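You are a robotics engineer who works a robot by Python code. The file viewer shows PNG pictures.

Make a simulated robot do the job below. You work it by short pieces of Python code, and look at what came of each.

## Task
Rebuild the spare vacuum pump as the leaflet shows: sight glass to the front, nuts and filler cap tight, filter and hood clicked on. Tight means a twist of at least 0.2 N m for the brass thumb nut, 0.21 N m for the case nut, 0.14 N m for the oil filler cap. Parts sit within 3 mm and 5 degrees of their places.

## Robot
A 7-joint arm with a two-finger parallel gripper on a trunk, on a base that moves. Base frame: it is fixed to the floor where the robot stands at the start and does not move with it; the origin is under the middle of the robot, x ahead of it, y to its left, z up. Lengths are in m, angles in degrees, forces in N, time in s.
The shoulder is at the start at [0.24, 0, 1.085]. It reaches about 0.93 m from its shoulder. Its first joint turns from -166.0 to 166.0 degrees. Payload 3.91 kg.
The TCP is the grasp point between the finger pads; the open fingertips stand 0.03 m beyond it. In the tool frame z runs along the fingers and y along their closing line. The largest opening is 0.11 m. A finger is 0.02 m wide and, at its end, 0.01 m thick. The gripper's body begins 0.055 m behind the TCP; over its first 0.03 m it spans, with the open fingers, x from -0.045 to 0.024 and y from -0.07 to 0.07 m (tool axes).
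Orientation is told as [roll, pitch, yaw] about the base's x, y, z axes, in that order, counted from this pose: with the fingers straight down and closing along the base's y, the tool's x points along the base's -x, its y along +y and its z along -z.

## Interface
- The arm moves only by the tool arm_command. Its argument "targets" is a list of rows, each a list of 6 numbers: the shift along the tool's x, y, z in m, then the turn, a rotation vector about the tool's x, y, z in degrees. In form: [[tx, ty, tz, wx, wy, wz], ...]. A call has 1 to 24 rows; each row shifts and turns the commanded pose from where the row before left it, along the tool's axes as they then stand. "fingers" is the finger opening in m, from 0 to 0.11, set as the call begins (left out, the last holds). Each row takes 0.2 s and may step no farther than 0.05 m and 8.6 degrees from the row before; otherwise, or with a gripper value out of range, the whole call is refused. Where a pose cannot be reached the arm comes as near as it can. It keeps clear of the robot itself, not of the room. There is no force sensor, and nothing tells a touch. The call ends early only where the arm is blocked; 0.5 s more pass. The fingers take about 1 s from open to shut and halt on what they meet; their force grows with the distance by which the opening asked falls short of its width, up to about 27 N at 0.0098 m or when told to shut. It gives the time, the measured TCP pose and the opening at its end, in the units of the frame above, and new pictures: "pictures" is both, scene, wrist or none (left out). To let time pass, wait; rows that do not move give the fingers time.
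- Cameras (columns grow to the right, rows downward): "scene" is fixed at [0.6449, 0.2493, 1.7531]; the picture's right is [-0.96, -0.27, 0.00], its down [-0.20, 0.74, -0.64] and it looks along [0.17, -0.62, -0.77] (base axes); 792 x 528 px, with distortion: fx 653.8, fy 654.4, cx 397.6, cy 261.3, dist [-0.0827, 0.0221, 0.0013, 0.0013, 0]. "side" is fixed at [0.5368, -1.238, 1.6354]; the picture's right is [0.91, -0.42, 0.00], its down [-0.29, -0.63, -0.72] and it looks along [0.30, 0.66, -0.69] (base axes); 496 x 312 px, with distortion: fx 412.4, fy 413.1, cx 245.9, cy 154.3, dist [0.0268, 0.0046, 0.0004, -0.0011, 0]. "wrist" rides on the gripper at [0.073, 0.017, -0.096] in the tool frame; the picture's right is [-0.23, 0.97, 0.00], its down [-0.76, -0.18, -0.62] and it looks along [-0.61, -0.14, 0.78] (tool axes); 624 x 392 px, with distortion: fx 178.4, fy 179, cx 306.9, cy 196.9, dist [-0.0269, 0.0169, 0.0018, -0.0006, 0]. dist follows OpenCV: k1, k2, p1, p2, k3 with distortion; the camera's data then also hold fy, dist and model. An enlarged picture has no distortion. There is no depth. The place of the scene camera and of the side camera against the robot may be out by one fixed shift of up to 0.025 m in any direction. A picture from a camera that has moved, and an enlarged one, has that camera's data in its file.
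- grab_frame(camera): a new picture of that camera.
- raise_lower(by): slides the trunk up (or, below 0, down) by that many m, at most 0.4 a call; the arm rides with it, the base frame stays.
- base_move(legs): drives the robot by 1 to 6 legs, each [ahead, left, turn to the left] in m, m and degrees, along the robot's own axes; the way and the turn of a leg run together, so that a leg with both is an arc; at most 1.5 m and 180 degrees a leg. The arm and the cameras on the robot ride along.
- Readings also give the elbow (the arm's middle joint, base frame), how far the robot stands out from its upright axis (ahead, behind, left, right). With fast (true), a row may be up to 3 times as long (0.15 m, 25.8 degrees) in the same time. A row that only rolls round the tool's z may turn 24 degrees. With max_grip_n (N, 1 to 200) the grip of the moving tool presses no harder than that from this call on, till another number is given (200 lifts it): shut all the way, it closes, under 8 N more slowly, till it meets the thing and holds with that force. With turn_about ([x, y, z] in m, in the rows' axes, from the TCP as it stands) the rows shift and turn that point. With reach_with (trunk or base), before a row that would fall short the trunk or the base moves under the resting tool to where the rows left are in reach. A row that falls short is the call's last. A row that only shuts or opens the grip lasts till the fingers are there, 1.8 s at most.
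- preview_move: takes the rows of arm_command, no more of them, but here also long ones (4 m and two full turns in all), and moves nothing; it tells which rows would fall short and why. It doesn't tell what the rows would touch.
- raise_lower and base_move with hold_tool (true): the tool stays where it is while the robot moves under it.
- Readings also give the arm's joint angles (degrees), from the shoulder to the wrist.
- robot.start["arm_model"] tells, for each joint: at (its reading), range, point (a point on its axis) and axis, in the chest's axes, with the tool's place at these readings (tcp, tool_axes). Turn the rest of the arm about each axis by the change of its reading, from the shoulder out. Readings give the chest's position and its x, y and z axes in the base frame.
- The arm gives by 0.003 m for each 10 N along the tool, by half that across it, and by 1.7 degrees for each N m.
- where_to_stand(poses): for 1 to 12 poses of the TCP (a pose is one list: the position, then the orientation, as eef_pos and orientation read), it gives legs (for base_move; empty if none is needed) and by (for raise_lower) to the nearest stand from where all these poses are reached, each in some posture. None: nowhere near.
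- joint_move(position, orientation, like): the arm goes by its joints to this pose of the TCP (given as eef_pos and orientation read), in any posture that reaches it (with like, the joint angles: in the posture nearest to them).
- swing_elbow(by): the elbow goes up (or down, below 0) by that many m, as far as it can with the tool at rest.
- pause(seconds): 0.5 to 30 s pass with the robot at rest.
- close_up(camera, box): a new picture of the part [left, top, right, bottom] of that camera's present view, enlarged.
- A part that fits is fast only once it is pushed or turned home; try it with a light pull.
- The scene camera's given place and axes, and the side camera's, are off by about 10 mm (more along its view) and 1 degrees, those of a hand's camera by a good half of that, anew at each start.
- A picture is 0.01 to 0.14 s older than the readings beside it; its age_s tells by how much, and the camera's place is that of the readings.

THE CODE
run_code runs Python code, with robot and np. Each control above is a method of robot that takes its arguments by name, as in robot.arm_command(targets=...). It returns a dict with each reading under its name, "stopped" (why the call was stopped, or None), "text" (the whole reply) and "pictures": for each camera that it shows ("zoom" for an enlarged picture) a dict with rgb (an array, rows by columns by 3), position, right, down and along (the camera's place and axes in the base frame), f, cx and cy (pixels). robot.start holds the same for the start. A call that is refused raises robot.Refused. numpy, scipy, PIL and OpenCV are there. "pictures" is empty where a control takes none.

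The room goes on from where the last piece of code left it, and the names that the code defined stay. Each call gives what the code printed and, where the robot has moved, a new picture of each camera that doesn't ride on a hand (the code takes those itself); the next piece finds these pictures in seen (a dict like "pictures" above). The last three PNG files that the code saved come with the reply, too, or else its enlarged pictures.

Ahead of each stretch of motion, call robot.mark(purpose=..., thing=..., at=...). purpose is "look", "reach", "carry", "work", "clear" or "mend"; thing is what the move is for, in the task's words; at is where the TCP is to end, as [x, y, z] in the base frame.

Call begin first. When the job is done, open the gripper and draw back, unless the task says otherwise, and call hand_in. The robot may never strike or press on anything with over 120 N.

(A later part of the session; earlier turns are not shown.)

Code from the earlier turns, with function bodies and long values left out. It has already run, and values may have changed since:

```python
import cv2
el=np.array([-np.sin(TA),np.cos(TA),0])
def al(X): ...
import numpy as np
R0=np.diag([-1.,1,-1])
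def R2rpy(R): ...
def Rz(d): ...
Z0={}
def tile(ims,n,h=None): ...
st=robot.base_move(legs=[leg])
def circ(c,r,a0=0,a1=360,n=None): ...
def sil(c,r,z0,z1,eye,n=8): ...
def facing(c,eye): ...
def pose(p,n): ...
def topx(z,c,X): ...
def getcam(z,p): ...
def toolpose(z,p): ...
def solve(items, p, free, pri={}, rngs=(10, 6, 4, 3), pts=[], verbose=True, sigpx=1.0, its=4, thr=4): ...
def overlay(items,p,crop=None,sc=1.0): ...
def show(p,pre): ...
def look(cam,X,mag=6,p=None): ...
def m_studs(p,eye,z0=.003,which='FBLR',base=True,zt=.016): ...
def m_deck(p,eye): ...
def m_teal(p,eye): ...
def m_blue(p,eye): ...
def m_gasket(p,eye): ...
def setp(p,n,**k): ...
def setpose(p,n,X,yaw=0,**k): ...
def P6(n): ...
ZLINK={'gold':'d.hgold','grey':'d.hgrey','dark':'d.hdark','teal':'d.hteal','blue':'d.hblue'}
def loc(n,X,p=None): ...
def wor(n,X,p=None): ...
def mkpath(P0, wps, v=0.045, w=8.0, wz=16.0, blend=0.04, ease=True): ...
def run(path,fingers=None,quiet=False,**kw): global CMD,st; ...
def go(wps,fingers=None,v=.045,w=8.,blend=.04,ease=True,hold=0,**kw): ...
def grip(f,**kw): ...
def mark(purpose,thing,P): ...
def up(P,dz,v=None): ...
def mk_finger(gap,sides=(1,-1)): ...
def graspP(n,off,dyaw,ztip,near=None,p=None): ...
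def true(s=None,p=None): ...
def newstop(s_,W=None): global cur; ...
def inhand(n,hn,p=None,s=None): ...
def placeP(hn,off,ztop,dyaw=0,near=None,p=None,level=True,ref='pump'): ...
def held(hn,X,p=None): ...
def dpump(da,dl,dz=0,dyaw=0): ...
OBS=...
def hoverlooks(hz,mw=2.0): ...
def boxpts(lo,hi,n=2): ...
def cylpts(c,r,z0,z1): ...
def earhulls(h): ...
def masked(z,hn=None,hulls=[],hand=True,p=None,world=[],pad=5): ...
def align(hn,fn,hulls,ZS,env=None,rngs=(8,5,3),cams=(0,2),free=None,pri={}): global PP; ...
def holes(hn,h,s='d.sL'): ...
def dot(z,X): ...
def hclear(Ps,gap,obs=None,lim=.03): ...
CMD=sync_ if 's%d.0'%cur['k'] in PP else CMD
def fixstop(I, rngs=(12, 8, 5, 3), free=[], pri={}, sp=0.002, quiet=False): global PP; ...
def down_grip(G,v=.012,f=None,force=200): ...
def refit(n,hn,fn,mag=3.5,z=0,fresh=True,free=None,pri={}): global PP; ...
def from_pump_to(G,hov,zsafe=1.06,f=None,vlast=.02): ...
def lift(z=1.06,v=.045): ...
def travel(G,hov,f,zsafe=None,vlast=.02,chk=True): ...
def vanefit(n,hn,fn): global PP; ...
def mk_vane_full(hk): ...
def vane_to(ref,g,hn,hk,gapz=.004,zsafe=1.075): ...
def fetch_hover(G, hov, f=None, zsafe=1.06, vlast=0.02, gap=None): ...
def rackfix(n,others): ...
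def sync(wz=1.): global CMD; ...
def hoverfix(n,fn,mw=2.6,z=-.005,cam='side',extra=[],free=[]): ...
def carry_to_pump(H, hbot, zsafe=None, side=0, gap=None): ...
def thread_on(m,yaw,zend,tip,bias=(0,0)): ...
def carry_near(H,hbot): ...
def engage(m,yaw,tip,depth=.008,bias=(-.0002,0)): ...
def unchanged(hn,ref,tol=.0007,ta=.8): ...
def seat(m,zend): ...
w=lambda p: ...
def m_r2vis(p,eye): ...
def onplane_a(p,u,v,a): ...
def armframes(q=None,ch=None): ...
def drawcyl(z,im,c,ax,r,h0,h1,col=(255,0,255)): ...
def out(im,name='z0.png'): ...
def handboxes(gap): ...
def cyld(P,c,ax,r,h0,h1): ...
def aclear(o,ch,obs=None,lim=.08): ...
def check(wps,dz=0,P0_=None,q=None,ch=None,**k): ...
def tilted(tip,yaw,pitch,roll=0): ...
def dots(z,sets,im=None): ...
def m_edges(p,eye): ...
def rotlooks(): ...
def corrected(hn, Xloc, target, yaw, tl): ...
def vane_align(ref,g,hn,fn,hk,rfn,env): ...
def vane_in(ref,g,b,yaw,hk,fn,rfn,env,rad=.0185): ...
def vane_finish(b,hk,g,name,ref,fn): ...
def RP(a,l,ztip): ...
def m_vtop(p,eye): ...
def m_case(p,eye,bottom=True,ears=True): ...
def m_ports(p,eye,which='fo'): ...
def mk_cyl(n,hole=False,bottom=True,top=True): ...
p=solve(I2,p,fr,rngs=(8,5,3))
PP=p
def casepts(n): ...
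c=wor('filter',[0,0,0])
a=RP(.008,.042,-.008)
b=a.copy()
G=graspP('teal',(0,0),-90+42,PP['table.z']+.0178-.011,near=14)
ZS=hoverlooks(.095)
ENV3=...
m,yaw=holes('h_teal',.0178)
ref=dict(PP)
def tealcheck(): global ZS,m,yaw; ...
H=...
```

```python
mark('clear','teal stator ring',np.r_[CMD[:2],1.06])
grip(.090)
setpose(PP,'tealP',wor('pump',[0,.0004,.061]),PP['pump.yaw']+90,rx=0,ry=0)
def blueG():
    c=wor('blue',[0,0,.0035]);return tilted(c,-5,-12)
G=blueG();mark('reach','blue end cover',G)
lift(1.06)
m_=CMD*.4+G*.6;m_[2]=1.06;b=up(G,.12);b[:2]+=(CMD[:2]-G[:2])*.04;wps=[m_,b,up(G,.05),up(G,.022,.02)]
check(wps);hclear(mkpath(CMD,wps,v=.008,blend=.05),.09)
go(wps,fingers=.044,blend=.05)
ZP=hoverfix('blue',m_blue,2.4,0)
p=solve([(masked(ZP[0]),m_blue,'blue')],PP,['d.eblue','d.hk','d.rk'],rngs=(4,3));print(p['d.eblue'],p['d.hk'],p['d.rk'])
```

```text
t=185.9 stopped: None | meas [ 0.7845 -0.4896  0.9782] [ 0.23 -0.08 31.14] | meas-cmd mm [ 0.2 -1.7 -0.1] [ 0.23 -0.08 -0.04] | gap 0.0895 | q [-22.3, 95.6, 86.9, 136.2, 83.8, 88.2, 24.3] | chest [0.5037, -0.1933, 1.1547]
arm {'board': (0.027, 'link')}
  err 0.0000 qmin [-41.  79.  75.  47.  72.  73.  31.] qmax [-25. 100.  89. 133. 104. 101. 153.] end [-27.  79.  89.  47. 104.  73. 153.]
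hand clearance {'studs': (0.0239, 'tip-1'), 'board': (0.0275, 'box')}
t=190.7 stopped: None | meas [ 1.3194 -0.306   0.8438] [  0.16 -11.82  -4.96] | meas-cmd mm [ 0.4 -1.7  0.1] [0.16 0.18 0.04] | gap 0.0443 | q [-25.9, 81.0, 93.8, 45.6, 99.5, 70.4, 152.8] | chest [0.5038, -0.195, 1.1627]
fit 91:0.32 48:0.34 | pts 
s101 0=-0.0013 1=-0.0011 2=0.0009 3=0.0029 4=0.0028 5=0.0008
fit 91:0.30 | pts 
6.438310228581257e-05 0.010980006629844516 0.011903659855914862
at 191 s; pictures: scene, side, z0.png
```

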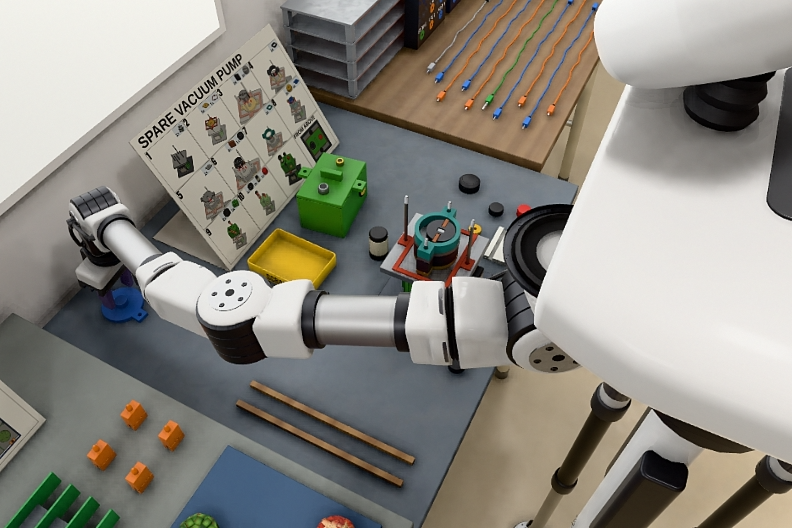

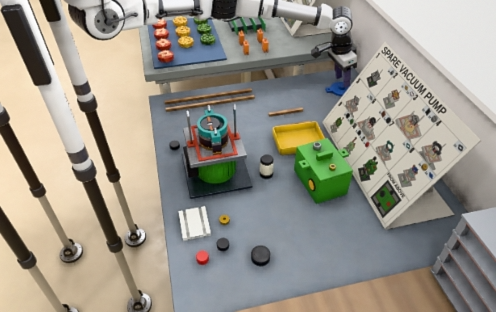

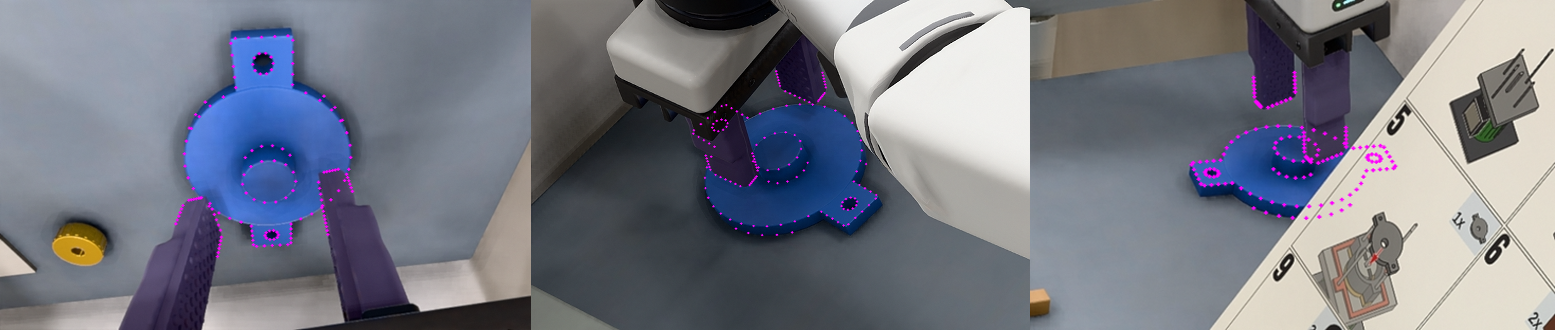

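```python
zn2=look('wrist',wor('bnut2',[0,0,-.005]),6)
sync(.3);G=blueG();G[2]-=.0003
down_grip(G,.008)
I=refit('blue','h_blue',m_blue,2.2,0)
assert .021<cur['gap']<.025 and abs(PP['h_blue.y'])<.001
H=placeP('h_blue',(0,0),PP['d.hL']+.008+.005,90,near=85);print(H)
mark('carry','blue end cover',placeP('h_blue',(0,0),.069,90,near=85))
a=up(CMD,.04,.022);b=CMD*.8+H*.2;b[:2]+=el[:2]*.05;b[2]=.99;c=CMD*.4+H*.6;c[2]=1.075;d=H.copy();d[2]=1.075
wps=[a,b,c,d,up(H,.010,.02),up(H,0,.006)];check(wps);hclear(mkpath(CMD,wps,v=.008,blend=.035),cur['gap']);go(wps,blend=.035)
ZS=hoverlooks(.095)
BH=earhulls(.008)+[cylpts((0,0),.012,0,.011)]
I=align('h_blue',m_blue,BH,ZS,ENV3,rngs=(12,8,5,3));m,yaw=holes('h_blue',.008)
out(tile(overlay([(ZS[i],f,n) for i in(0,1,2) for f,n in((m_blue,'h_blue'),ENV3[0])],PP),3,400))
```

```text
sync mm [-1.3 -1.1  0.3]
t=192.9 stopped: None | meas [ 1.3206 -0.3045  0.8213] [  0.14 -11.9   -4.88] | meas-cmd mm [ 1.6 -0.3  0. ] [0.14 0.1  0.12] | gap 0.0225 | q [-24.7, 79.2, 94.2, 42.7, 99.7, 68.4, 154.1] | chest [0.5037, -0.1949, 1.1627]
fit 72:0.24 | pts 
h_blue x=-0.0003 y=-0.0003 z=-0.0343 yaw=-11.41 rx=-2.61 ry=11.57
[  0.785   -0.4952   1.0258   0.2955 -11.8493  90.1412]
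arm {'board': (0.031, 'link')}
  err 0.0000 qmin [-44.  80.  80.  45.  63.  69. -32.] qmax [-16. 109.  94. 128. 100. 103. 153.] end [-16. 107.  87. 128.  69.  92. -32.]
hand clearance {'studs': (0.0276, 'fin-1')}
t=197.4 stopped: None | meas [ 0.7859 -0.4946  1.0248] [  0.44 -11.77  89.78] | meas-cmd mm [ 0.9  0.6 -0.9] [ 0.15  0.08 -0.36] | gap 0.0225 | q [-15.8, 109.1, 88.1, 127.7, 67.1, 90.0, -30.5] | chest [0.5034, -0.1952, 1.1603]
fit 64:0.24 56:0.51 82:0.38 68:0.53 48:0.36 | pts 
h_blue x=-0.0008 y=-0.0003 z=-0.0336 yaw=-11.39 rx=-2.09 ry=11.77
s104 0=0.0005 1=0.0006 2=-0.0006 3=0.0000 4=0.0049 5=-0.0038
holes [ 0.45 45.82 86.35] [  0.14 -45.88  86.75] yaw err -0.19 tilt a,l [0.79 0.25]
at 197 s; pictures: scene, side, z0.png
```

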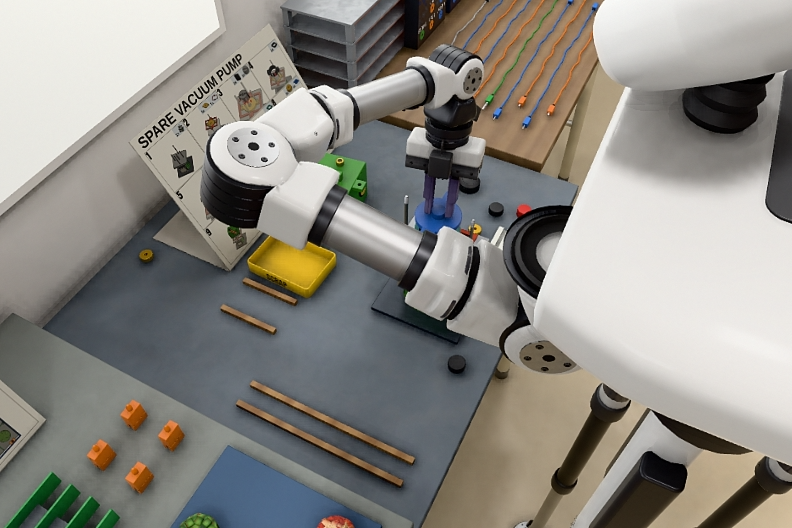

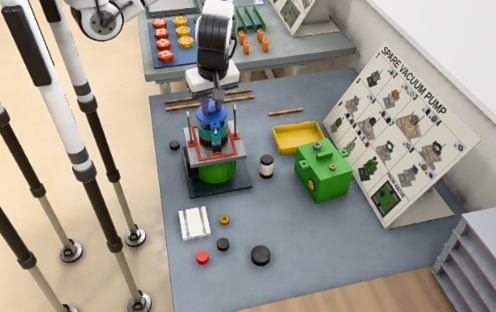

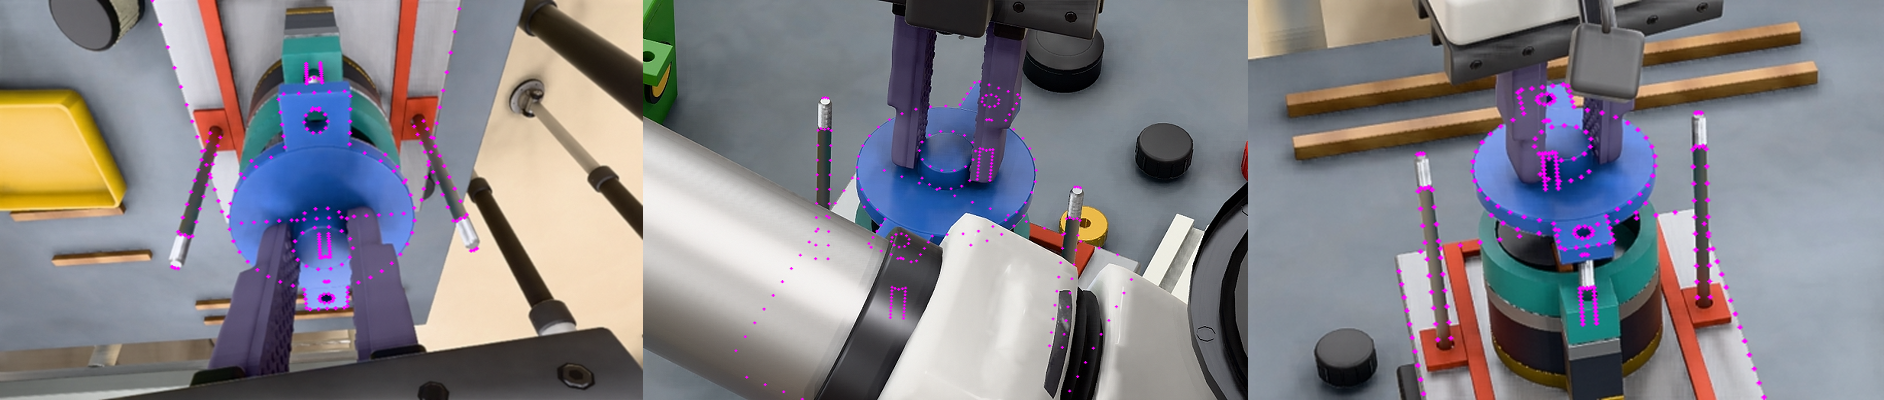

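```python
ref=dict(PP);sync()
n=Rz(-PP['pump.yaw'])@(held('h_blue',[0,0,1])-held('h_blue',[0,0,0]));tl=np.degrees(n[:2])
H=corrected('h_blue',[0,0,-.008],[-.0001,0,PP['d.hL']+.0015],yaw,tl*.8)
go([np.r_[H,.002],up(H,-.0085,.004)],blend=0,ease=False)
ENV4=[(lambda p,e:m_studs(p,e,.007,'FB',base=False)+m_deck(p,e),'pump'),(m_gasket,'gasketP')]
ZS=hoverlooks(.085);align('h_blue',m_blue,BH,ZS,ENV4);m,yaw=holes('h_blue',.008)
if unchanged('h_blue',ref) and m[2]<.077:
    seat(m,.061);ZS=hoverlooks(.08,2.2);align('h_blue',m_blue,BH,ZS,ENV4);m,yaw=holes('h_blue',.008)
out(tile(overlay([(ZS[i],m_blue,'h_blue') for i in(0,2)],PP),3,400))
```

```text
sync mm [ 0.5  0.6 -0.6]
t=198.6 stopped: None | meas [ 0.7838 -0.4959  1.0124] [ -0.54 -12.07  90.5 ] | meas-cmd mm [-0.8 -1.3 -0.8] [-0.16 -0.15  0.03] | gap 0.0225 | q [-15.0, 108.3, 89.4, 128.2, 69.0, 89.9, -32.2] | chest [0.5038, -0.1945, 1.1578]
fit 67:0.30 55:0.41 76:0.33 66:0.45 48:0.33 | pts 
h_blue x=-0.0007 y=-0.0002 z=-0.0340 yaw=-11.27 rx=-2.99 ry=11.67
s105 0=0.0005 1=-0.0000 2=0.0001 3=-0.0005 4=0.0013 5=-0.0007
holes [ 0.27 46.11 74.34] [  0.74 -45.59  74.26] yaw err 0.29 tilt a,l [-0.97 -0.06]
in-hand change [0.0001 0.0001 0.0004 0.1183 0.8933 0.0922] False
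at 199 s; pictures: scene, side, z0.png
```

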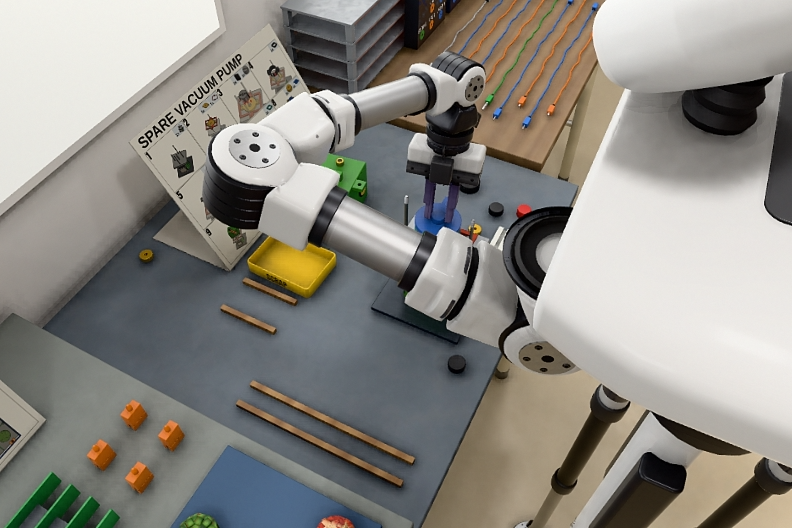

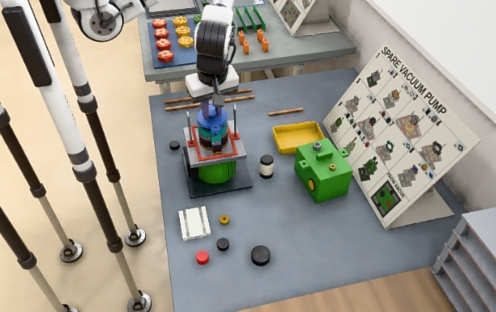

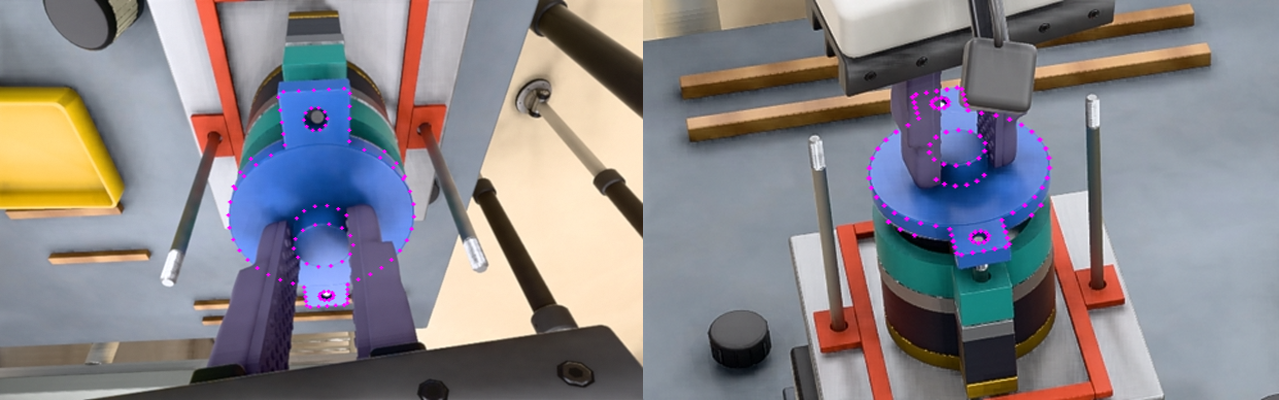

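```python
sync();H=corrected('h_blue',[0,0,-.008],[0,0,.0612],yaw*.5,np.array([-.55,0]))
go([H],v=.004)
ZS=hoverlooks(.08,2.2);align('h_blue',m_blue,BH,ZS,ENV4);m,yaw=holes('h_blue',.008)
assert m[2]<.063
mark('clear','blue end cover',np.r_[CMD[:2],1.06]);grip(.040)
setpose(PP,'blueP',wor('pump',[0,0,.069]),PP['pump.yaw']+90,rx=0,ry=0)
ZS=hoverlooks(.08,2.2);I=[(masked(z),m_blue,'blueP') for z in(ZS[0],ZS[2])];c=wor('blueP',[0,0,0])
fixstop(I+[(masked(ZS[0],world=[cylpts(c,.04,c[2],c[2]-.06)]),f,n) for f,n in ENV4],free=P6('blueP'),rngs=(6,4,3));print(np.round(loc('pump',wor('blueP',[0,0,0]))*1e3,2));show(PP,'blueP')
out(tile(overlay(I,PP)+overlay([(zn2,mk_cyl('bn',True),'bnut2')],PP,crop=40,sc=3),3,400))
```

```text
sync mm [ 0.5 -0.   0.1]
t=199.8 stopped: None | meas [ 0.7857 -0.4954  0.9997] [ -0.09 -11.98  90.37] | meas-cmd mm [ 0.7 -0.5 -0.5] [-0.26  0.04  0.16] | gap 0.0225 | q [-14.8, 107.2, 91.1, 128.5, 70.5, 88.7, -32.3] | chest [0.5038, -0.1945, 1.1578]
fit 66:0.39 54:0.68 75:0.40 63:0.54 48:0.39 | pts 
h_blue x=-0.0008 y=-0.0001 z=-0.0338 yaw=-11.28 rx=-2.43 ry=11.84
s106 0=0.0001 1=0.0005 2=-0.0001 3=-0.0021 4=0.0001 5=-0.0003
holes [-0.12 46.16 61.18] [  0.16 -45.54  61.49] yaw err 0.17 tilt a,l [0.06 0.19]
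t=200.6 stopped: None | meas [ 0.7856 -0.4954  0.9997] [ -0.09 -11.98  90.37] | meas-cmd mm [ 0.6 -0.6 -0.5] [-0.26  0.05  0.16] | gap 0.0398 | q [-14.8, 107.2, 91.1, 128.5, 70.5, 88.7, -32.3] | chest [0.5038, -0.1945, 1.1578]
fit 83:0.42 75:0.57 73:0.39 58:0.44 | pts 
[-0.07 -0.2  69.19]
blueP x=0.7849 y=-0.4886 z=0.9668 yaw=79.24 rx=-0.42 ry=0.23
at 201 s; pictures: scene, side, z0.png
```

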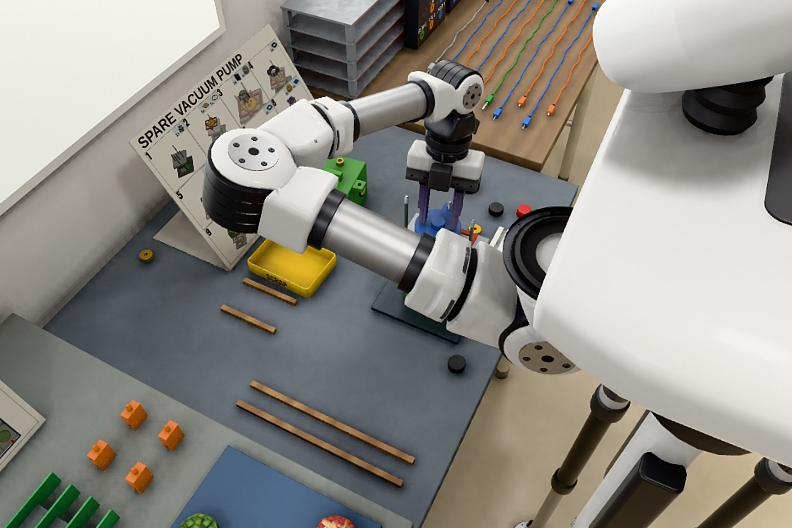

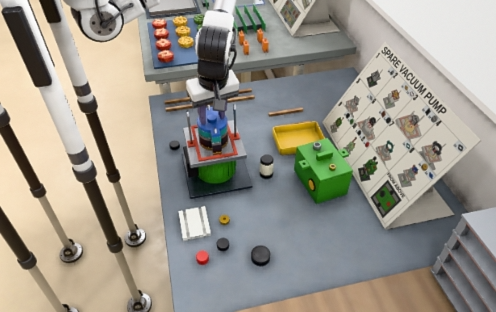

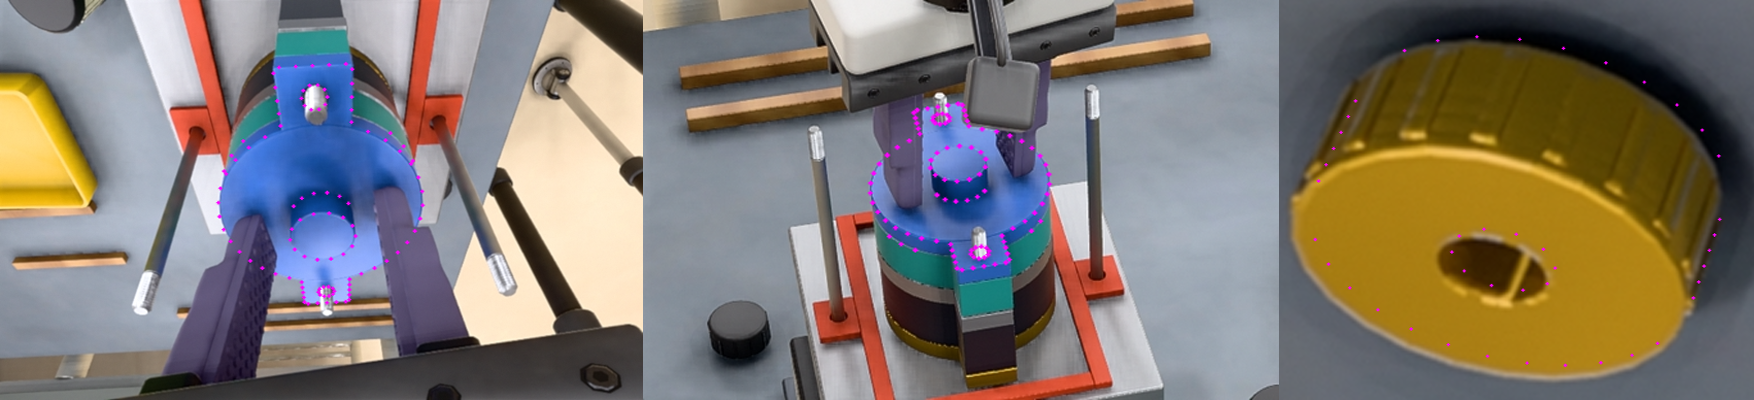

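```python
PP['blueP.rx']=PP['blueP.ry']=0
PP['bn.H']=.012;ZLINK['bnut1']=ZLINK['bnut2']='bn.H'
def m_bn(p,eye):
    r=p['bn.rt'];fa=facing((0,0),eye)
    return [circ([0,0,0],r,fa+100,fa+260,14),circ([0,0,0],p['bn.ri'],n=12),circ([0,0,-p['bn.h']],p['bn.r'],fa-60,fa+60,10)]+sil((0,0),p['bn.r'],-p['bn.h']+.001,-.001,eye,5)
PP['bn.rt']=.012
I=[(zn2,m_bn,'bnut2'),(Z0['bnut2']['scene'],m_bn,'bnut2'),(Z0['bnut1']['side'],m_bn,'bnut1'),(Z0['bnut1']['scene'],lambda p,e:m_bn(p,e)[:2],'bnut1')]
p=solve(I,PP,['bnut1.x','bnut1.y','bnut2.x','bnut2.y','bn.H','bn.h','bn.r','bn.rt','bn.ri'],rngs=(12,8,5,3));show(p,'bn');PP=p
for n in('bnut1','bnut2'): print(al(wor(n,[0,0,0])))
out(tile(overlay(I,p,crop=25,sc=3),4,300))
G=graspP('bnut1',(0,0),169,PP['table.z']+.004,near=169);hclear([G],.042,lim=.06)
Q=np.r_[wor('pump',[0,-.046,.072+.03]),0,0,205]
o=check([up(CMD,.06),up(G,.24),G]);o=check([up(G,.24),up(Q,.06),Q],P0_=G,q=o[-1][0]);Q2=Q.copy();Q2[5]-=320;o=check([Q2],P0_=Q,q=o[-1][0])
```

```text
fit 46:0.30 46:0.20 46:0.23 23:0.21 | pts 
bn r=0.0124 h=0.0101 ri=0.0034 H=0.0138 rt=0.0123
[ 0.8513 -0.5081  0.7949]
[ 1.3937 -0.1607  0.7949]
hand clearance {'deck': (0.0454, 'rail')}
arm {'deck': (0.065, 'link'), 'studs': (0.068, 'yoke')}
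  err 0.0000 qmin [ -16.  103.   84.  107.   61.   56. -118.] qmax [ 17. 120. 122. 128.  85.  92. -32.] end [  17.  103.  122.  107.   85.   56. -118.]
arm {'deck': (0.077, 'link')}
  err 0.0000 qmin [ -15.  105.   93.  108.   55.   57. -141.] qmax [  16.  132.  120.  130.   83.   72. -110.] end [ -12.  130.  102.  130.   63.   58. -141.]
arm {}
  err 0.0000 qmin [ -15.   96.   85.  130.   63.   58. -137.] qmax [-12. 129. 102. 130.  82.  90. 169.] end [-14.  96.  85. 130.  82.  90. 169.]
at 201 s; pictures: z0.png
```

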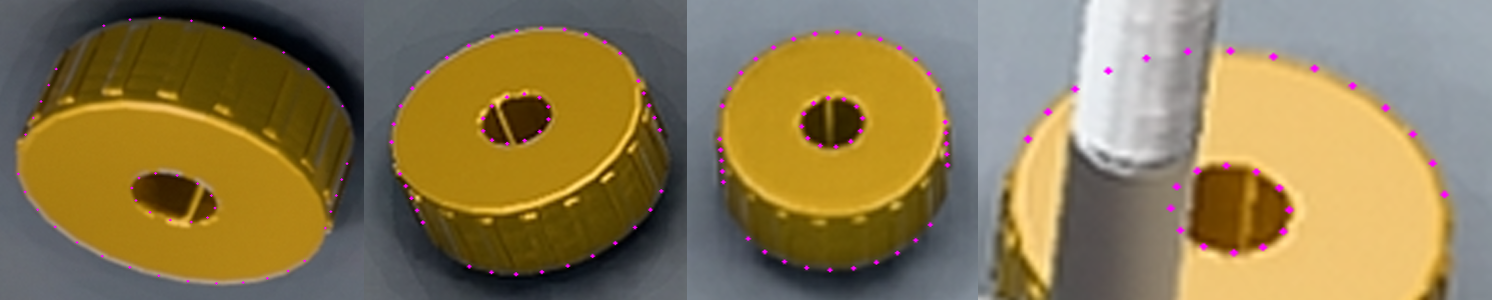

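```python
G=graspP('bnut1',(0,0),169,PP['table.z']+.0042,near=169);mark('reach','brass thumb nut',G)
a=CMD.copy();a[2]=1.06;m_=CMD*.35+G*.65;m_[2]=1.06;m_[3:5]=0;b=G.copy();b[2]=.98;wps=[a,m_,b,up(G,.045),up(G,.020,.02)]
check(wps,blend=.025);hclear(mkpath(CMD,wps,v=.008,blend=.025),.04);go(wps,blend=.025)
ZP=hoverfix('bnut1',m_bn,5,-.005)
```

```text
arm {'studs': (0.079, 'yoke'), 'deck': (0.077, 'link')}
  err 0.0000 qmin [ -16.  104.   84.  108.   62.   58. -118.] qmax [ 16. 118. 119. 128.  84.  92. -32.] end [  16.  104.  119.  108.   84.   58. -118.]
hand clearance {'studs': (0.0178, 'fin-1'), 'shaft': (0.0202, 'tip+1')}
t=204.2 stopped: None | meas [ 0.7416 -0.6591  0.8355] [ -0.14   0.16 168.94] | meas-cmd mm [ 0.6 -0.5  0.2] [-0.14  0.16 -0.06] | gap 0.0398 | q [11.2, 92.9, 110.7, 107.1, 93.4, 69.6, -117.8] | chest [0.5033, -0.1931, 1.1628]
fit 46:0.81 25:0.60 | pts 
s108 0=0.0004 1=0.0009 2=-0.0000 3=0.0018 4=-0.0032 5=-0.0011
at 204 s; pictures: scene, side, z0.png
```

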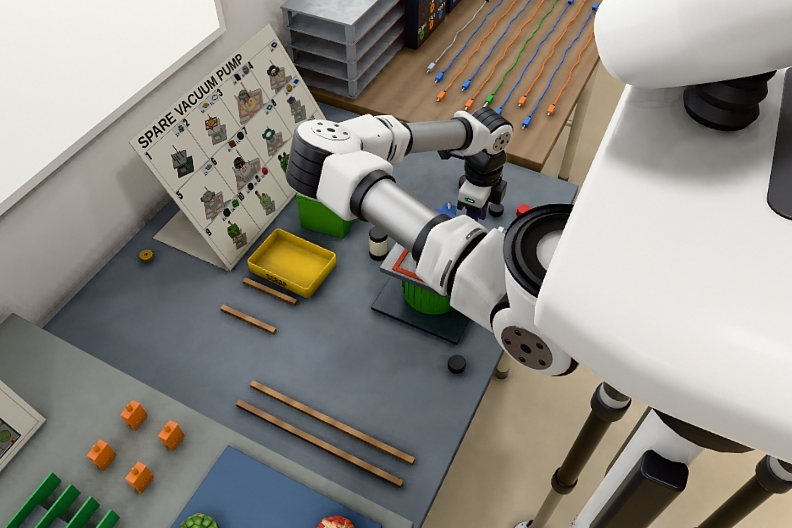

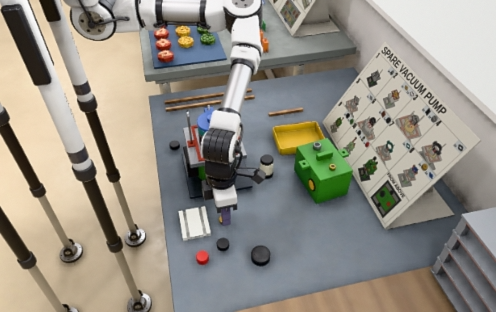

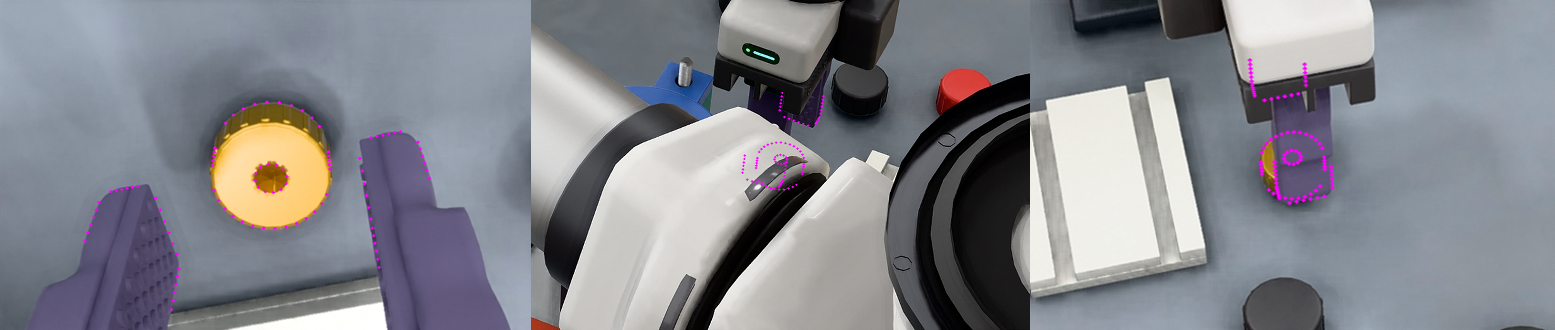

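```python
sync(.5);G=graspP('bnut1',(0,0),169-PP['bnut1.yaw'],PP['table.z']+.0042,near=169)
down_grip(G,.008)
inhand('bnut1','h_n');setp(PP,'h_n',yaw=0,rx=0,ry=0)
def nutfit(fn,zprior=.0006):
    global PP
    zz=masked(look('wrist',held('h_n',[0,0,-.005]),6),pad=3);I=[(zz,fn,'h_n')]
    PP=solve(I,PP,['h_n.x','h_n.y','h_n.z'],{'h_n.z':(PP['h_n.z'],zprior)},rngs=(12,8,5,3));show(PP,'h_n');return I
I0=nutfit(m_bn);assert .022<cur['gap']<.026
def nutP(off,ztop,yaw,ref='pump',hn='h_n'):
    th=pose(PP,hn)[0];t=wor(ref,[off[0],off[1],ztop]);return np.r_[t-Rz(yaw)@th,0,0,yaw]
H=nutP((0,-PP['d.sL']),PP['d.hL']+.014+.004,212)
mark('carry','brass thumb nut',nutP((0,-PP['d.sL']),.083,212))
a=up(CMD,.04,.022);b=CMD*.9+H*.1;b[2]=1.0;c=CMD*.5+H*.5;c[2]=1.055;d=H.copy();d[2]=1.05
wps=[a,b,c,d,up(H,.008,.015),up(H,0,.005)];check(wps);hclear(mkpath(CMD,wps,v=.008,blend=.025),cur['gap']);go(wps,blend=.025)
ENV5=[(lambda p,e:m_studs(p,e,.007,'FB',base=False)+m_deck(p,e),'pump'),(m_gasket,'gasketP')]
def nutalign(fn,hulls,off,H_,env,top,cams=('side',),ref='pump',show_=True,mag=2.0,fitnut=True):
    # top: list of (model, pose) seen unmasked by the stack
    X=held('h_n',[0,0,-H_/2]);zw=look('wrist',wor(ref,[off[0]*.5,off[1]*.5,loc(ref,X)[2]-.03]),mag);zn=look('wrist',X,6);zf=[look(c,X,6) for c in('side','scene')]
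    c=wor('blueP',[0,0,0]);stack=[cylpts(c,.04,c[2],c[2]-.06)] if ref=='pump' else []
    I=[(masked(zw,'h_n',hulls,world=stack),f,n) for f,n in env]+[(masked(z,'h_n',hulls),f,n) for f,n in top for z in(zw,)]
    In=[(masked(zn,pad=3),fn,'h_n')]+[(masked(z,pad=2),fn,'h_n') for z in zf if z['cam'] in cams]+[(z,mk_finger(cur['gap']),'h_f',.5) for z in zf if z['cam'] in cams]
    fixstop(I+In,free=['h_n.x','h_n.y','h_n.z'] if fitnut else [],pri={k:(PP[k],.0004) for k in('h_n.x','h_n.y','h_n.z')},rngs=(10,6,4,3));show(PP,'h_n')
    b=loc(ref,held('h_n',[0,0,-H_]))-[off[0],off[1],0];print('nut bottom vs stud mm',np.round(b*1e3,2),'true',np.round(true()[3:],2))
    if show_: out(tile(overlay([(zw,f,n) for f,n in env+top]+[(z,fn,'h_n') for z in[zn]+zf],PP),2,400))
    return b
NH=[cylpts((0,0),.013,0,-.014)];OFF=(0,-PP['d.sL'])
b=nutalign(m_bn,NH,OFF,.014,ENV5,[(m_blue,'blueP')])
```

```text
sync mm [ 0.4  0.9 -0. ]
t=206.2 stopped: None | meas [ 0.7401 -0.6597  0.8143] [ -0.08   0.2  168.89] | meas-cmd mm [-0.9 -1.  -0.9] [-0.08  0.2  -0.11] | gap 0.0234 | q [11.9, 91.3, 112.3, 105.9, 95.1, 68.3, -117.9] | chest [0.5032, -0.1931, 1.1629]
fit 29:0.34 | pts 
h_n x=-0.0003 y=-0.0000 z=-0.0204 yaw=0.00 rx=0.00 ry=0.00
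arm {'studs': (0.045, 'fore2'), 'deck': (0.07, 'link')}
  err 0.0000 qmin [ -16.   92.   86.  107.   68.   69. -154.] qmax [  11.  114.  111.  129.   94.   81. -118.] end [ -15.  112.   90.  129.   72.   76. -154.]
hand clearance {'studs': (0.0114, 'tip-1')}
t=209.4 stopped: None | meas [ 0.7761 -0.5349  1.016 ] [ -0.06   0.2  211.87] | meas-cmd mm [ 0.  -1.3 -1.5] [-0.06  0.2  -0.13] | gap 0.0234 | q [-14.9, 107.8, 88.1, 129.4, 74.9, 80.4, -155.7] | chest [0.5029, -0.194, 1.1626]
fit 65:0.54 50:0.39 77:0.85 28:0.39 11:0.30 48:0.31 | pts 
h_n x=-0.0003 y=-0.0000 z=-0.0205 yaw=0.00 rx=0.00 ry=0.00
nut bottom vs stud mm [-0.33 -0.38 85.09] true [ -0.08   0.16 211.87]
at 209 s; pictures: scene, side, z0.png
```

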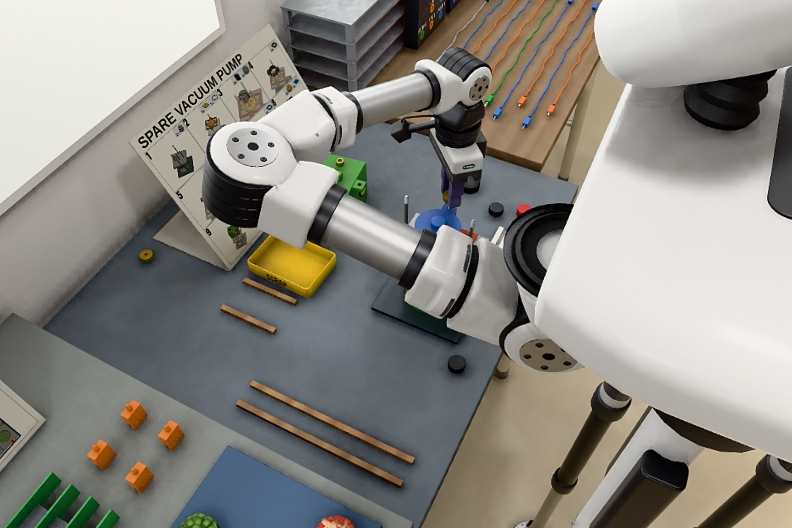

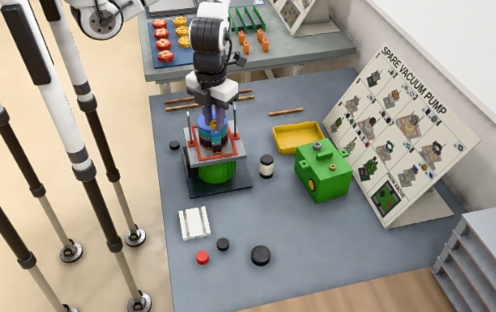

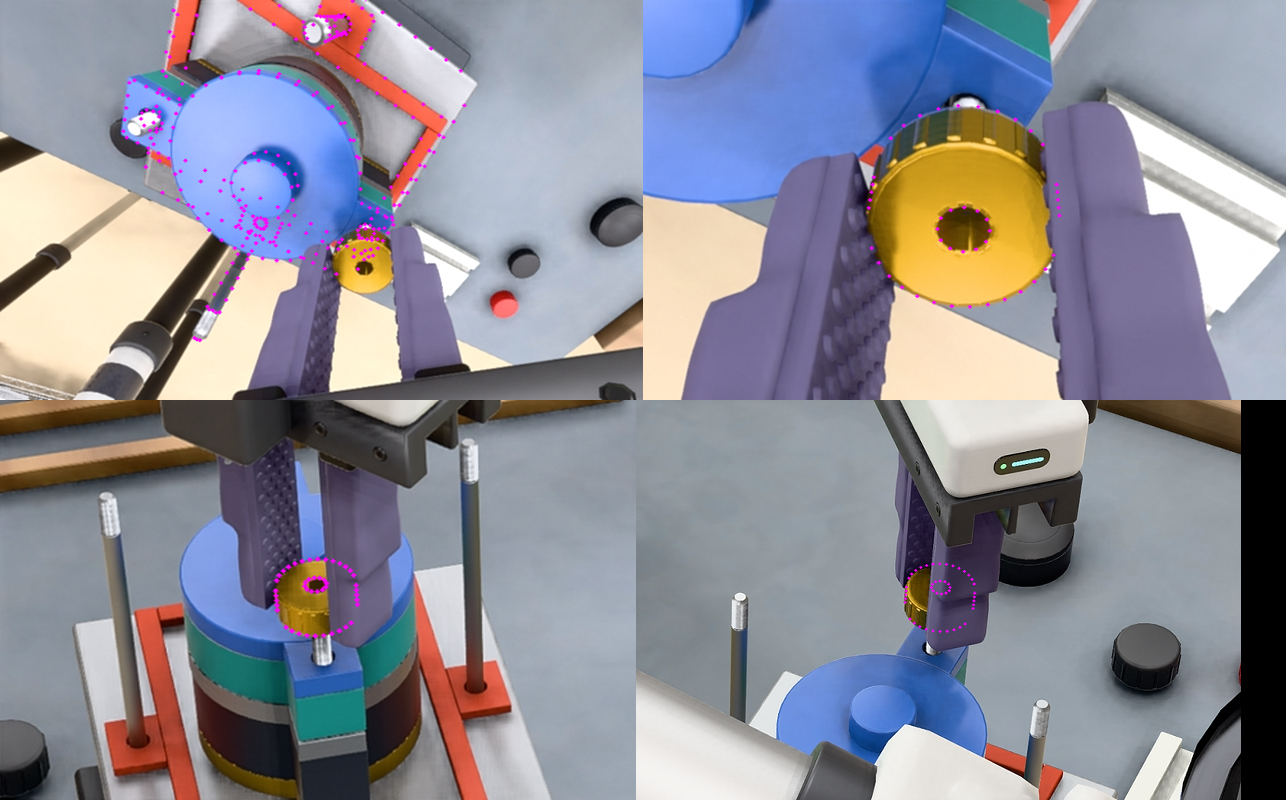

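```python
sync();H=CMD+dpump(-b[0],-b[1]);go([up(H,-.002,.0015),up(H,-(b[2]-.0770),.002)],blend=0,ease=False)
b=nutalign(m_bn,NH,OFF,.014,ENV5,[(m_blue,'blueP')],show_=False)
if b[2]<.0778:
    sync();H=CMD+dpump(-b[0]*.7,-b[1]*.7);go([up(H,-.004,.002)],blend=0,ease=False)
b=nutalign(m_bn,NH,OFF,.014,ENV5,[(m_blue,'blueP')])
```

```text
sync mm [-0.4 -0.4 -0.3]
t=210.8 stopped: None | meas [ 0.7762 -0.5347  1.0083] [ -0.1    0.2  211.79] | meas-cmd mm [ 0.2 -1.  -0.8] [-0.1   0.2  -0.21] | gap 0.0234 | q [-14.7, 107.4, 89.3, 129.6, 76.0, 79.7, -156.0] | chest [0.5029, -0.194, 1.1626]
fit 64:0.66 51:0.50 73:0.90 29:0.30 10:0.22 47:0.36 | pts 
h_n x=-0.0002 y=-0.0001 z=-0.0205 yaw=0.00 rx=0.00 ry=0.00
nut bottom vs stud mm [-0.31 -0.25 76.97] true [ -0.12   0.18 211.81]
sync mm [-0.3 -0.2 -0. ]
t=211.7 stopped: None | meas [ 0.7756 -0.5354  1.0048] [ -0.09   0.17 211.8 ] | meas-cmd mm [-0.4 -1.6 -0.3] [-0.09  0.17 -0.2 ] | gap 0.0234 | q [-14.6, 107.2, 89.8, 129.6, 76.5, 79.4, -156.1] | chest [0.5029, -0.194, 1.1626]
fit 64:0.79 51:0.44 73:0.92 29:0.31 11:0.19 47:0.32 | pts 
h_n x=-0.0003 y=-0.0000 z=-0.0207 yaw=0.00 rx=0.00 ry=0.00
nut bottom vs stud mm [-0.09 -0.42 73.11] true [ -0.12   0.16 211.83]
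at 212 s; pictures: scene, side, z0.png
```

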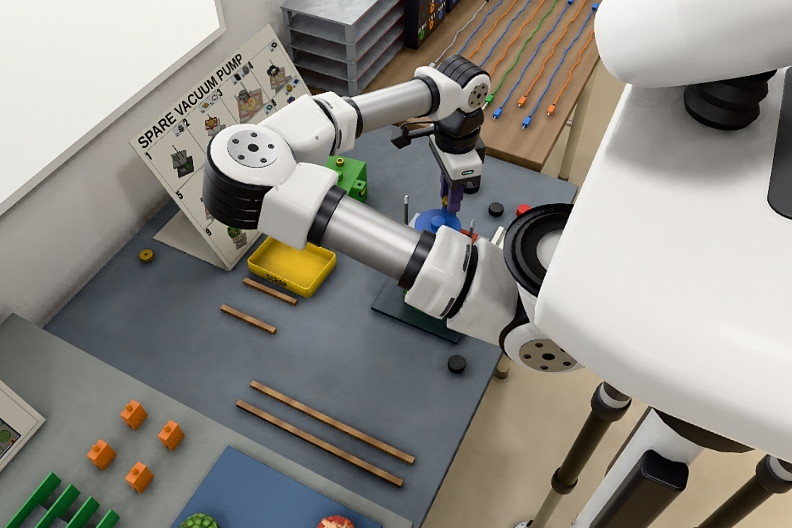

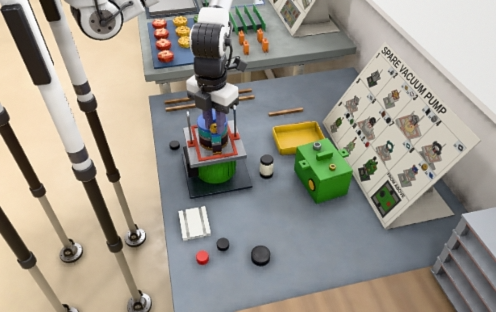

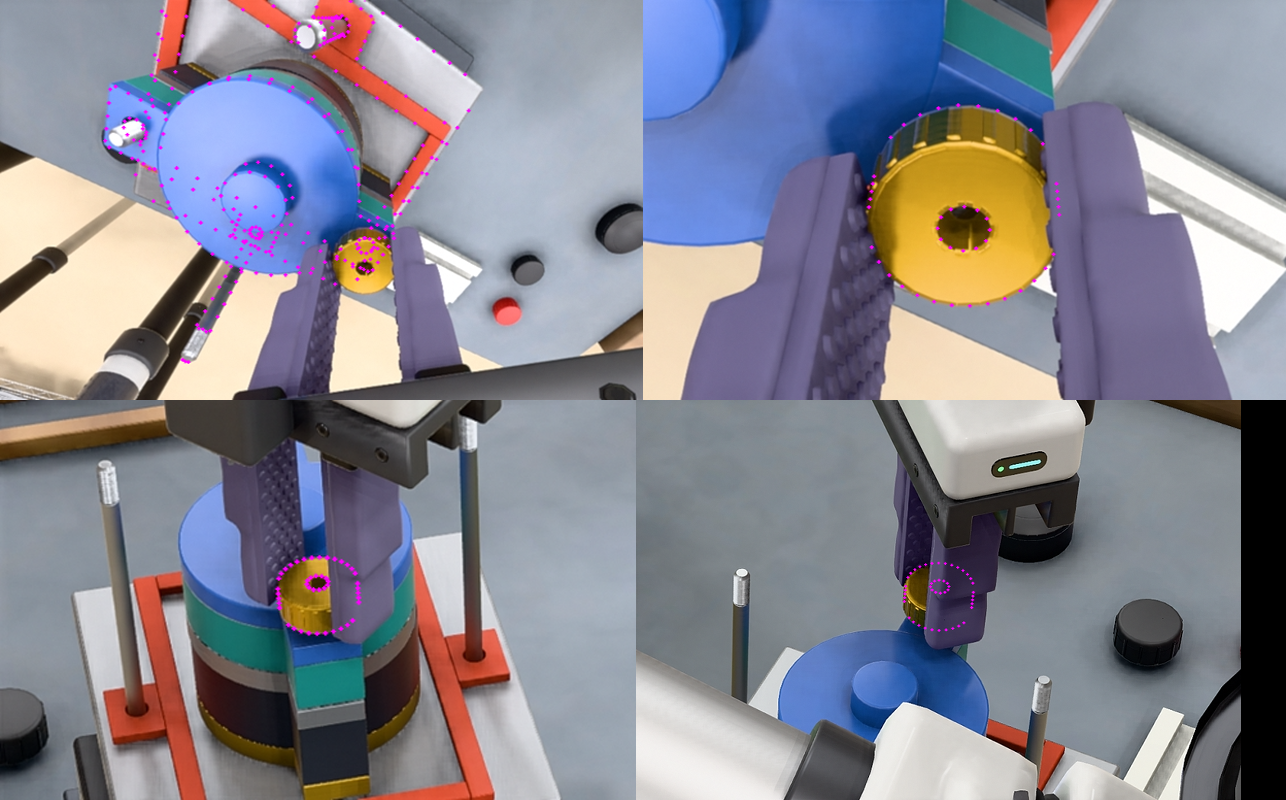

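```python
sync();H=CMD+dpump(-b[0]*.7,-b[1]*.7);go([up(H,-(b[2]-.0688),.002)],blend=0,ease=False)
b=nutalign(m_bn,NH,OFF,.014,ENV5,[(m_blue,'blueP')],show_=False);print('true-cmd',np.round((true()-CMD)[:3]*1e3,2))
ZN0=look('wrist',held('h_n',[0,0,-.005]),6);out(ZN0['rgb'])
```

```text
sync mm [-0.1 -0.3  0.3]
t=212.4 stopped: None | meas [ 0.7756 -0.5354  1.0047] [  0.02   0.22 211.73] | meas-cmd mm [-0.4 -1.5  3.6] [ 0.02  0.22 -0.27] | gap 0.0234 | q [-14.6, 107.1, 89.9, 129.6, 76.7, 79.4, -156.1] | chest [0.5025, -0.1935, 1.1629]
fit 61:0.80 50:0.42 71:0.85 29:0.27 8:0.13 47:0.34 | pts 
h_n x=-0.0002 y=-0.0001 z=-0.0208 yaw=0.00 rx=0.00 ry=0.00
nut bottom vs stud mm [-0.17 -0.38 73.04] true [ -0.     0.2  211.75]
true-cmd [-0.19 -0.16  4.29]
at 212 s; pictures: scene, side, z0.png
```

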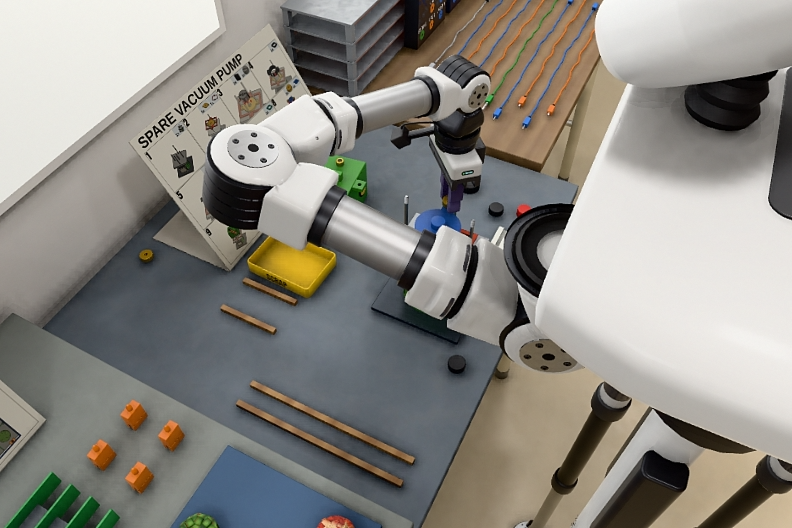

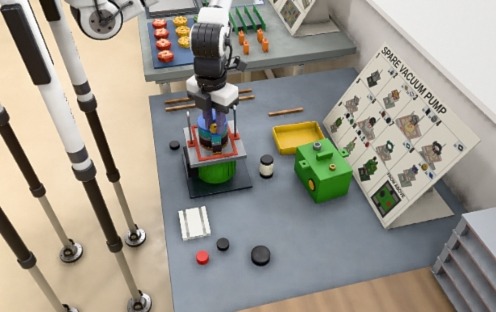

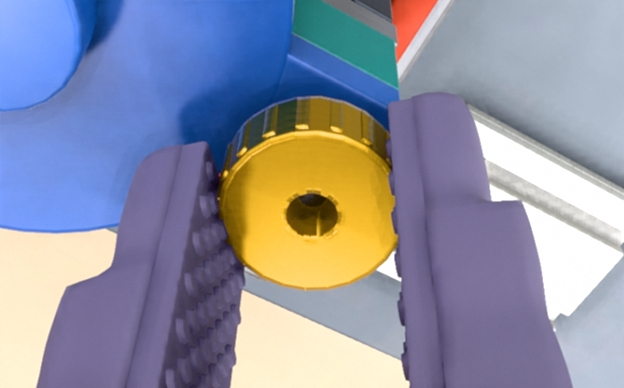

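```python
def turn(deg,dz=0,step=16.,**kw):
    # pure rolls about the tool's axis (clockwise from above for deg>0), the sink in separate small rows
    n=int(np.ceil(abs(deg)/step));path=[];P=CMD.copy()
    if dz: P[2]+=dz;P[5]-=np.sign(deg)*4;deg-=np.sign(deg)*4;path.append(P.copy())
    for i in range(n): P[5]-=deg/n;path.append(P.copy())
    return run(path,**kw)
def polar(z,hn,r,zt,n=720):
    t=np.linspace(0,2*np.pi,n,endpoint=False);tt,Rt=toolpose(z,PP);c=pose(PP,hn)[0];rows=[]
    for rr,zz in zip(r,zt):
        X=(np.c_[rr*np.cos(t),rr*np.sin(t),np.full(n,zz)]+c)@(Rt@R0.T).T+tt;u=topx(z,getcam(z,PP),X).astype(np.float32)
        rows.append(cv2.remap(z['rgb'],u[None,:,0],u[None,:,1],cv2.INTER_CUBIC)[0])
    return np.array(rows)
def strip(z,r=.0124,h=.009):
    im=polar(z,'h_n',np.r_[np.linspace(r-.003,r,12),np.full(30,r)],np.r_[np.zeros(12),np.linspace(0,-h,30)],1440)[:,720-260:720+260]
    return cv2.resize(im,None,fx=2,fy=1.6)
def twistread():
    return (R2rpy(cur['camtool'][1])[2]-CMD[5]+180)%360-180,(st['orientation'][2]-CMD[5]+180)%360-180
STR=[strip(ZN0)];LOG=[(CMD[5],b[2],twistread())]
def nutstate(fn,hulls,off,H_,env,top,r=.0124,h=.009,ref='pump'):
    b=nutalign(fn,hulls,off,H_,env,top,show_=False,cams=(),ref=ref,fitnut=True);z=look('wrist',held('h_n',[0,0,-.005]),6);STR.append(strip(z,r,h));LOG.append((CMD[5],b[2],twistread()))
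    print('yaw %.1f bottom %.2f twist'%(CMD[5],b[2]*1e3),np.round(twistread(),3),'z over cmd %.1f'%((true()-CMD)[2]*1e3),'q7',st['joint angles'][6]);return b
mark('work','brass thumb nut',CMD)
turn(120,dz=.001)
b=nutstate(m_bn,NH,OFF,.014,ENV5,[(m_blue,'blueP')]);out(np.vstack(STR))
```

```text
t=214.7 stopped: None | meas [ 0.7758 -0.5349  1.0047] [-0.01  0.16 91.89] | meas-cmd mm [-0.2 -1.   2.5] [-0.01  0.16 -0.11] | gap 0.0233 | q [-14.5, 98.6, 85.4, 129.7, 80.6, 88.1, -37.8] | chest [0.503, -0.1931, 1.1594]
fit 49:0.37 68:0.57 10:0.11 29:0.46 | pts 
h_n x=-0.0002 y=-0.0001 z=-0.0206 yaw=0.00 rx=0.00 ry=0.00
nut bottom vs stud mm [-0.47 -0.13 72.37] true [-0.01  0.14 91.89]
yaw 92.0 bottom 72.37 twist [-0.117 -0.1  ] z over cmd 2.5 q7 -37.8
at 215 s; pictures: scene, side, z0.png
```

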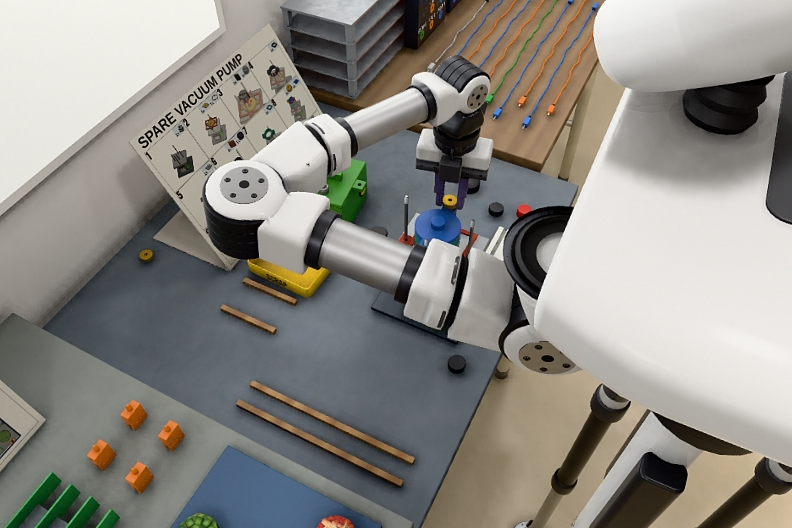

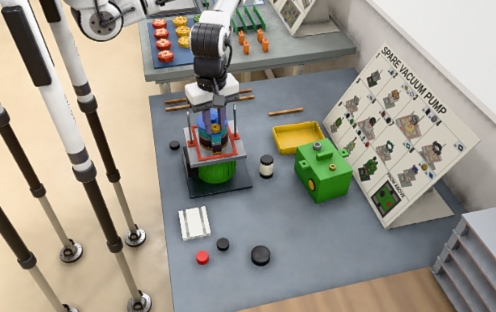

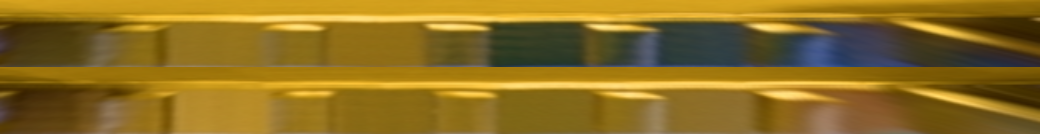

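```python
turn(110)
b=nutstate(m_bn,NH,OFF,.014,ENV5,[(m_blue,'blueP')]);out(np.vstack(STR))
```

```text
t=216.4 stopped: None | meas [ 0.7761 -0.5347  1.0044] [ -0.2   -0.36 -17.67] | meas-cmd mm [ 0.1 -0.8  2.3] [-0.2  -0.36  0.33] | gap 0.0233 | q [-13.9, 92.6, 82.6, 129.9, 83.7, 94.0, 70.8] | chest [0.5031, -0.1933, 1.1592]
fit 52:0.71 51:0.44 72:0.54 29:0.31 | pts 
h_n x=-0.0002 y=-0.0000 z=-0.0206 yaw=0.00 rx=0.00 ry=0.00
nut bottom vs stud mm [ 0.08 -0.15 71.98] true [ -0.2   -0.32 -17.72]
yaw -18.0 bottom 71.98 twist [0.262 0.4  ] z over cmd 2.0 q7 70.8
at 216 s; pictures: scene, side, z0.png
```

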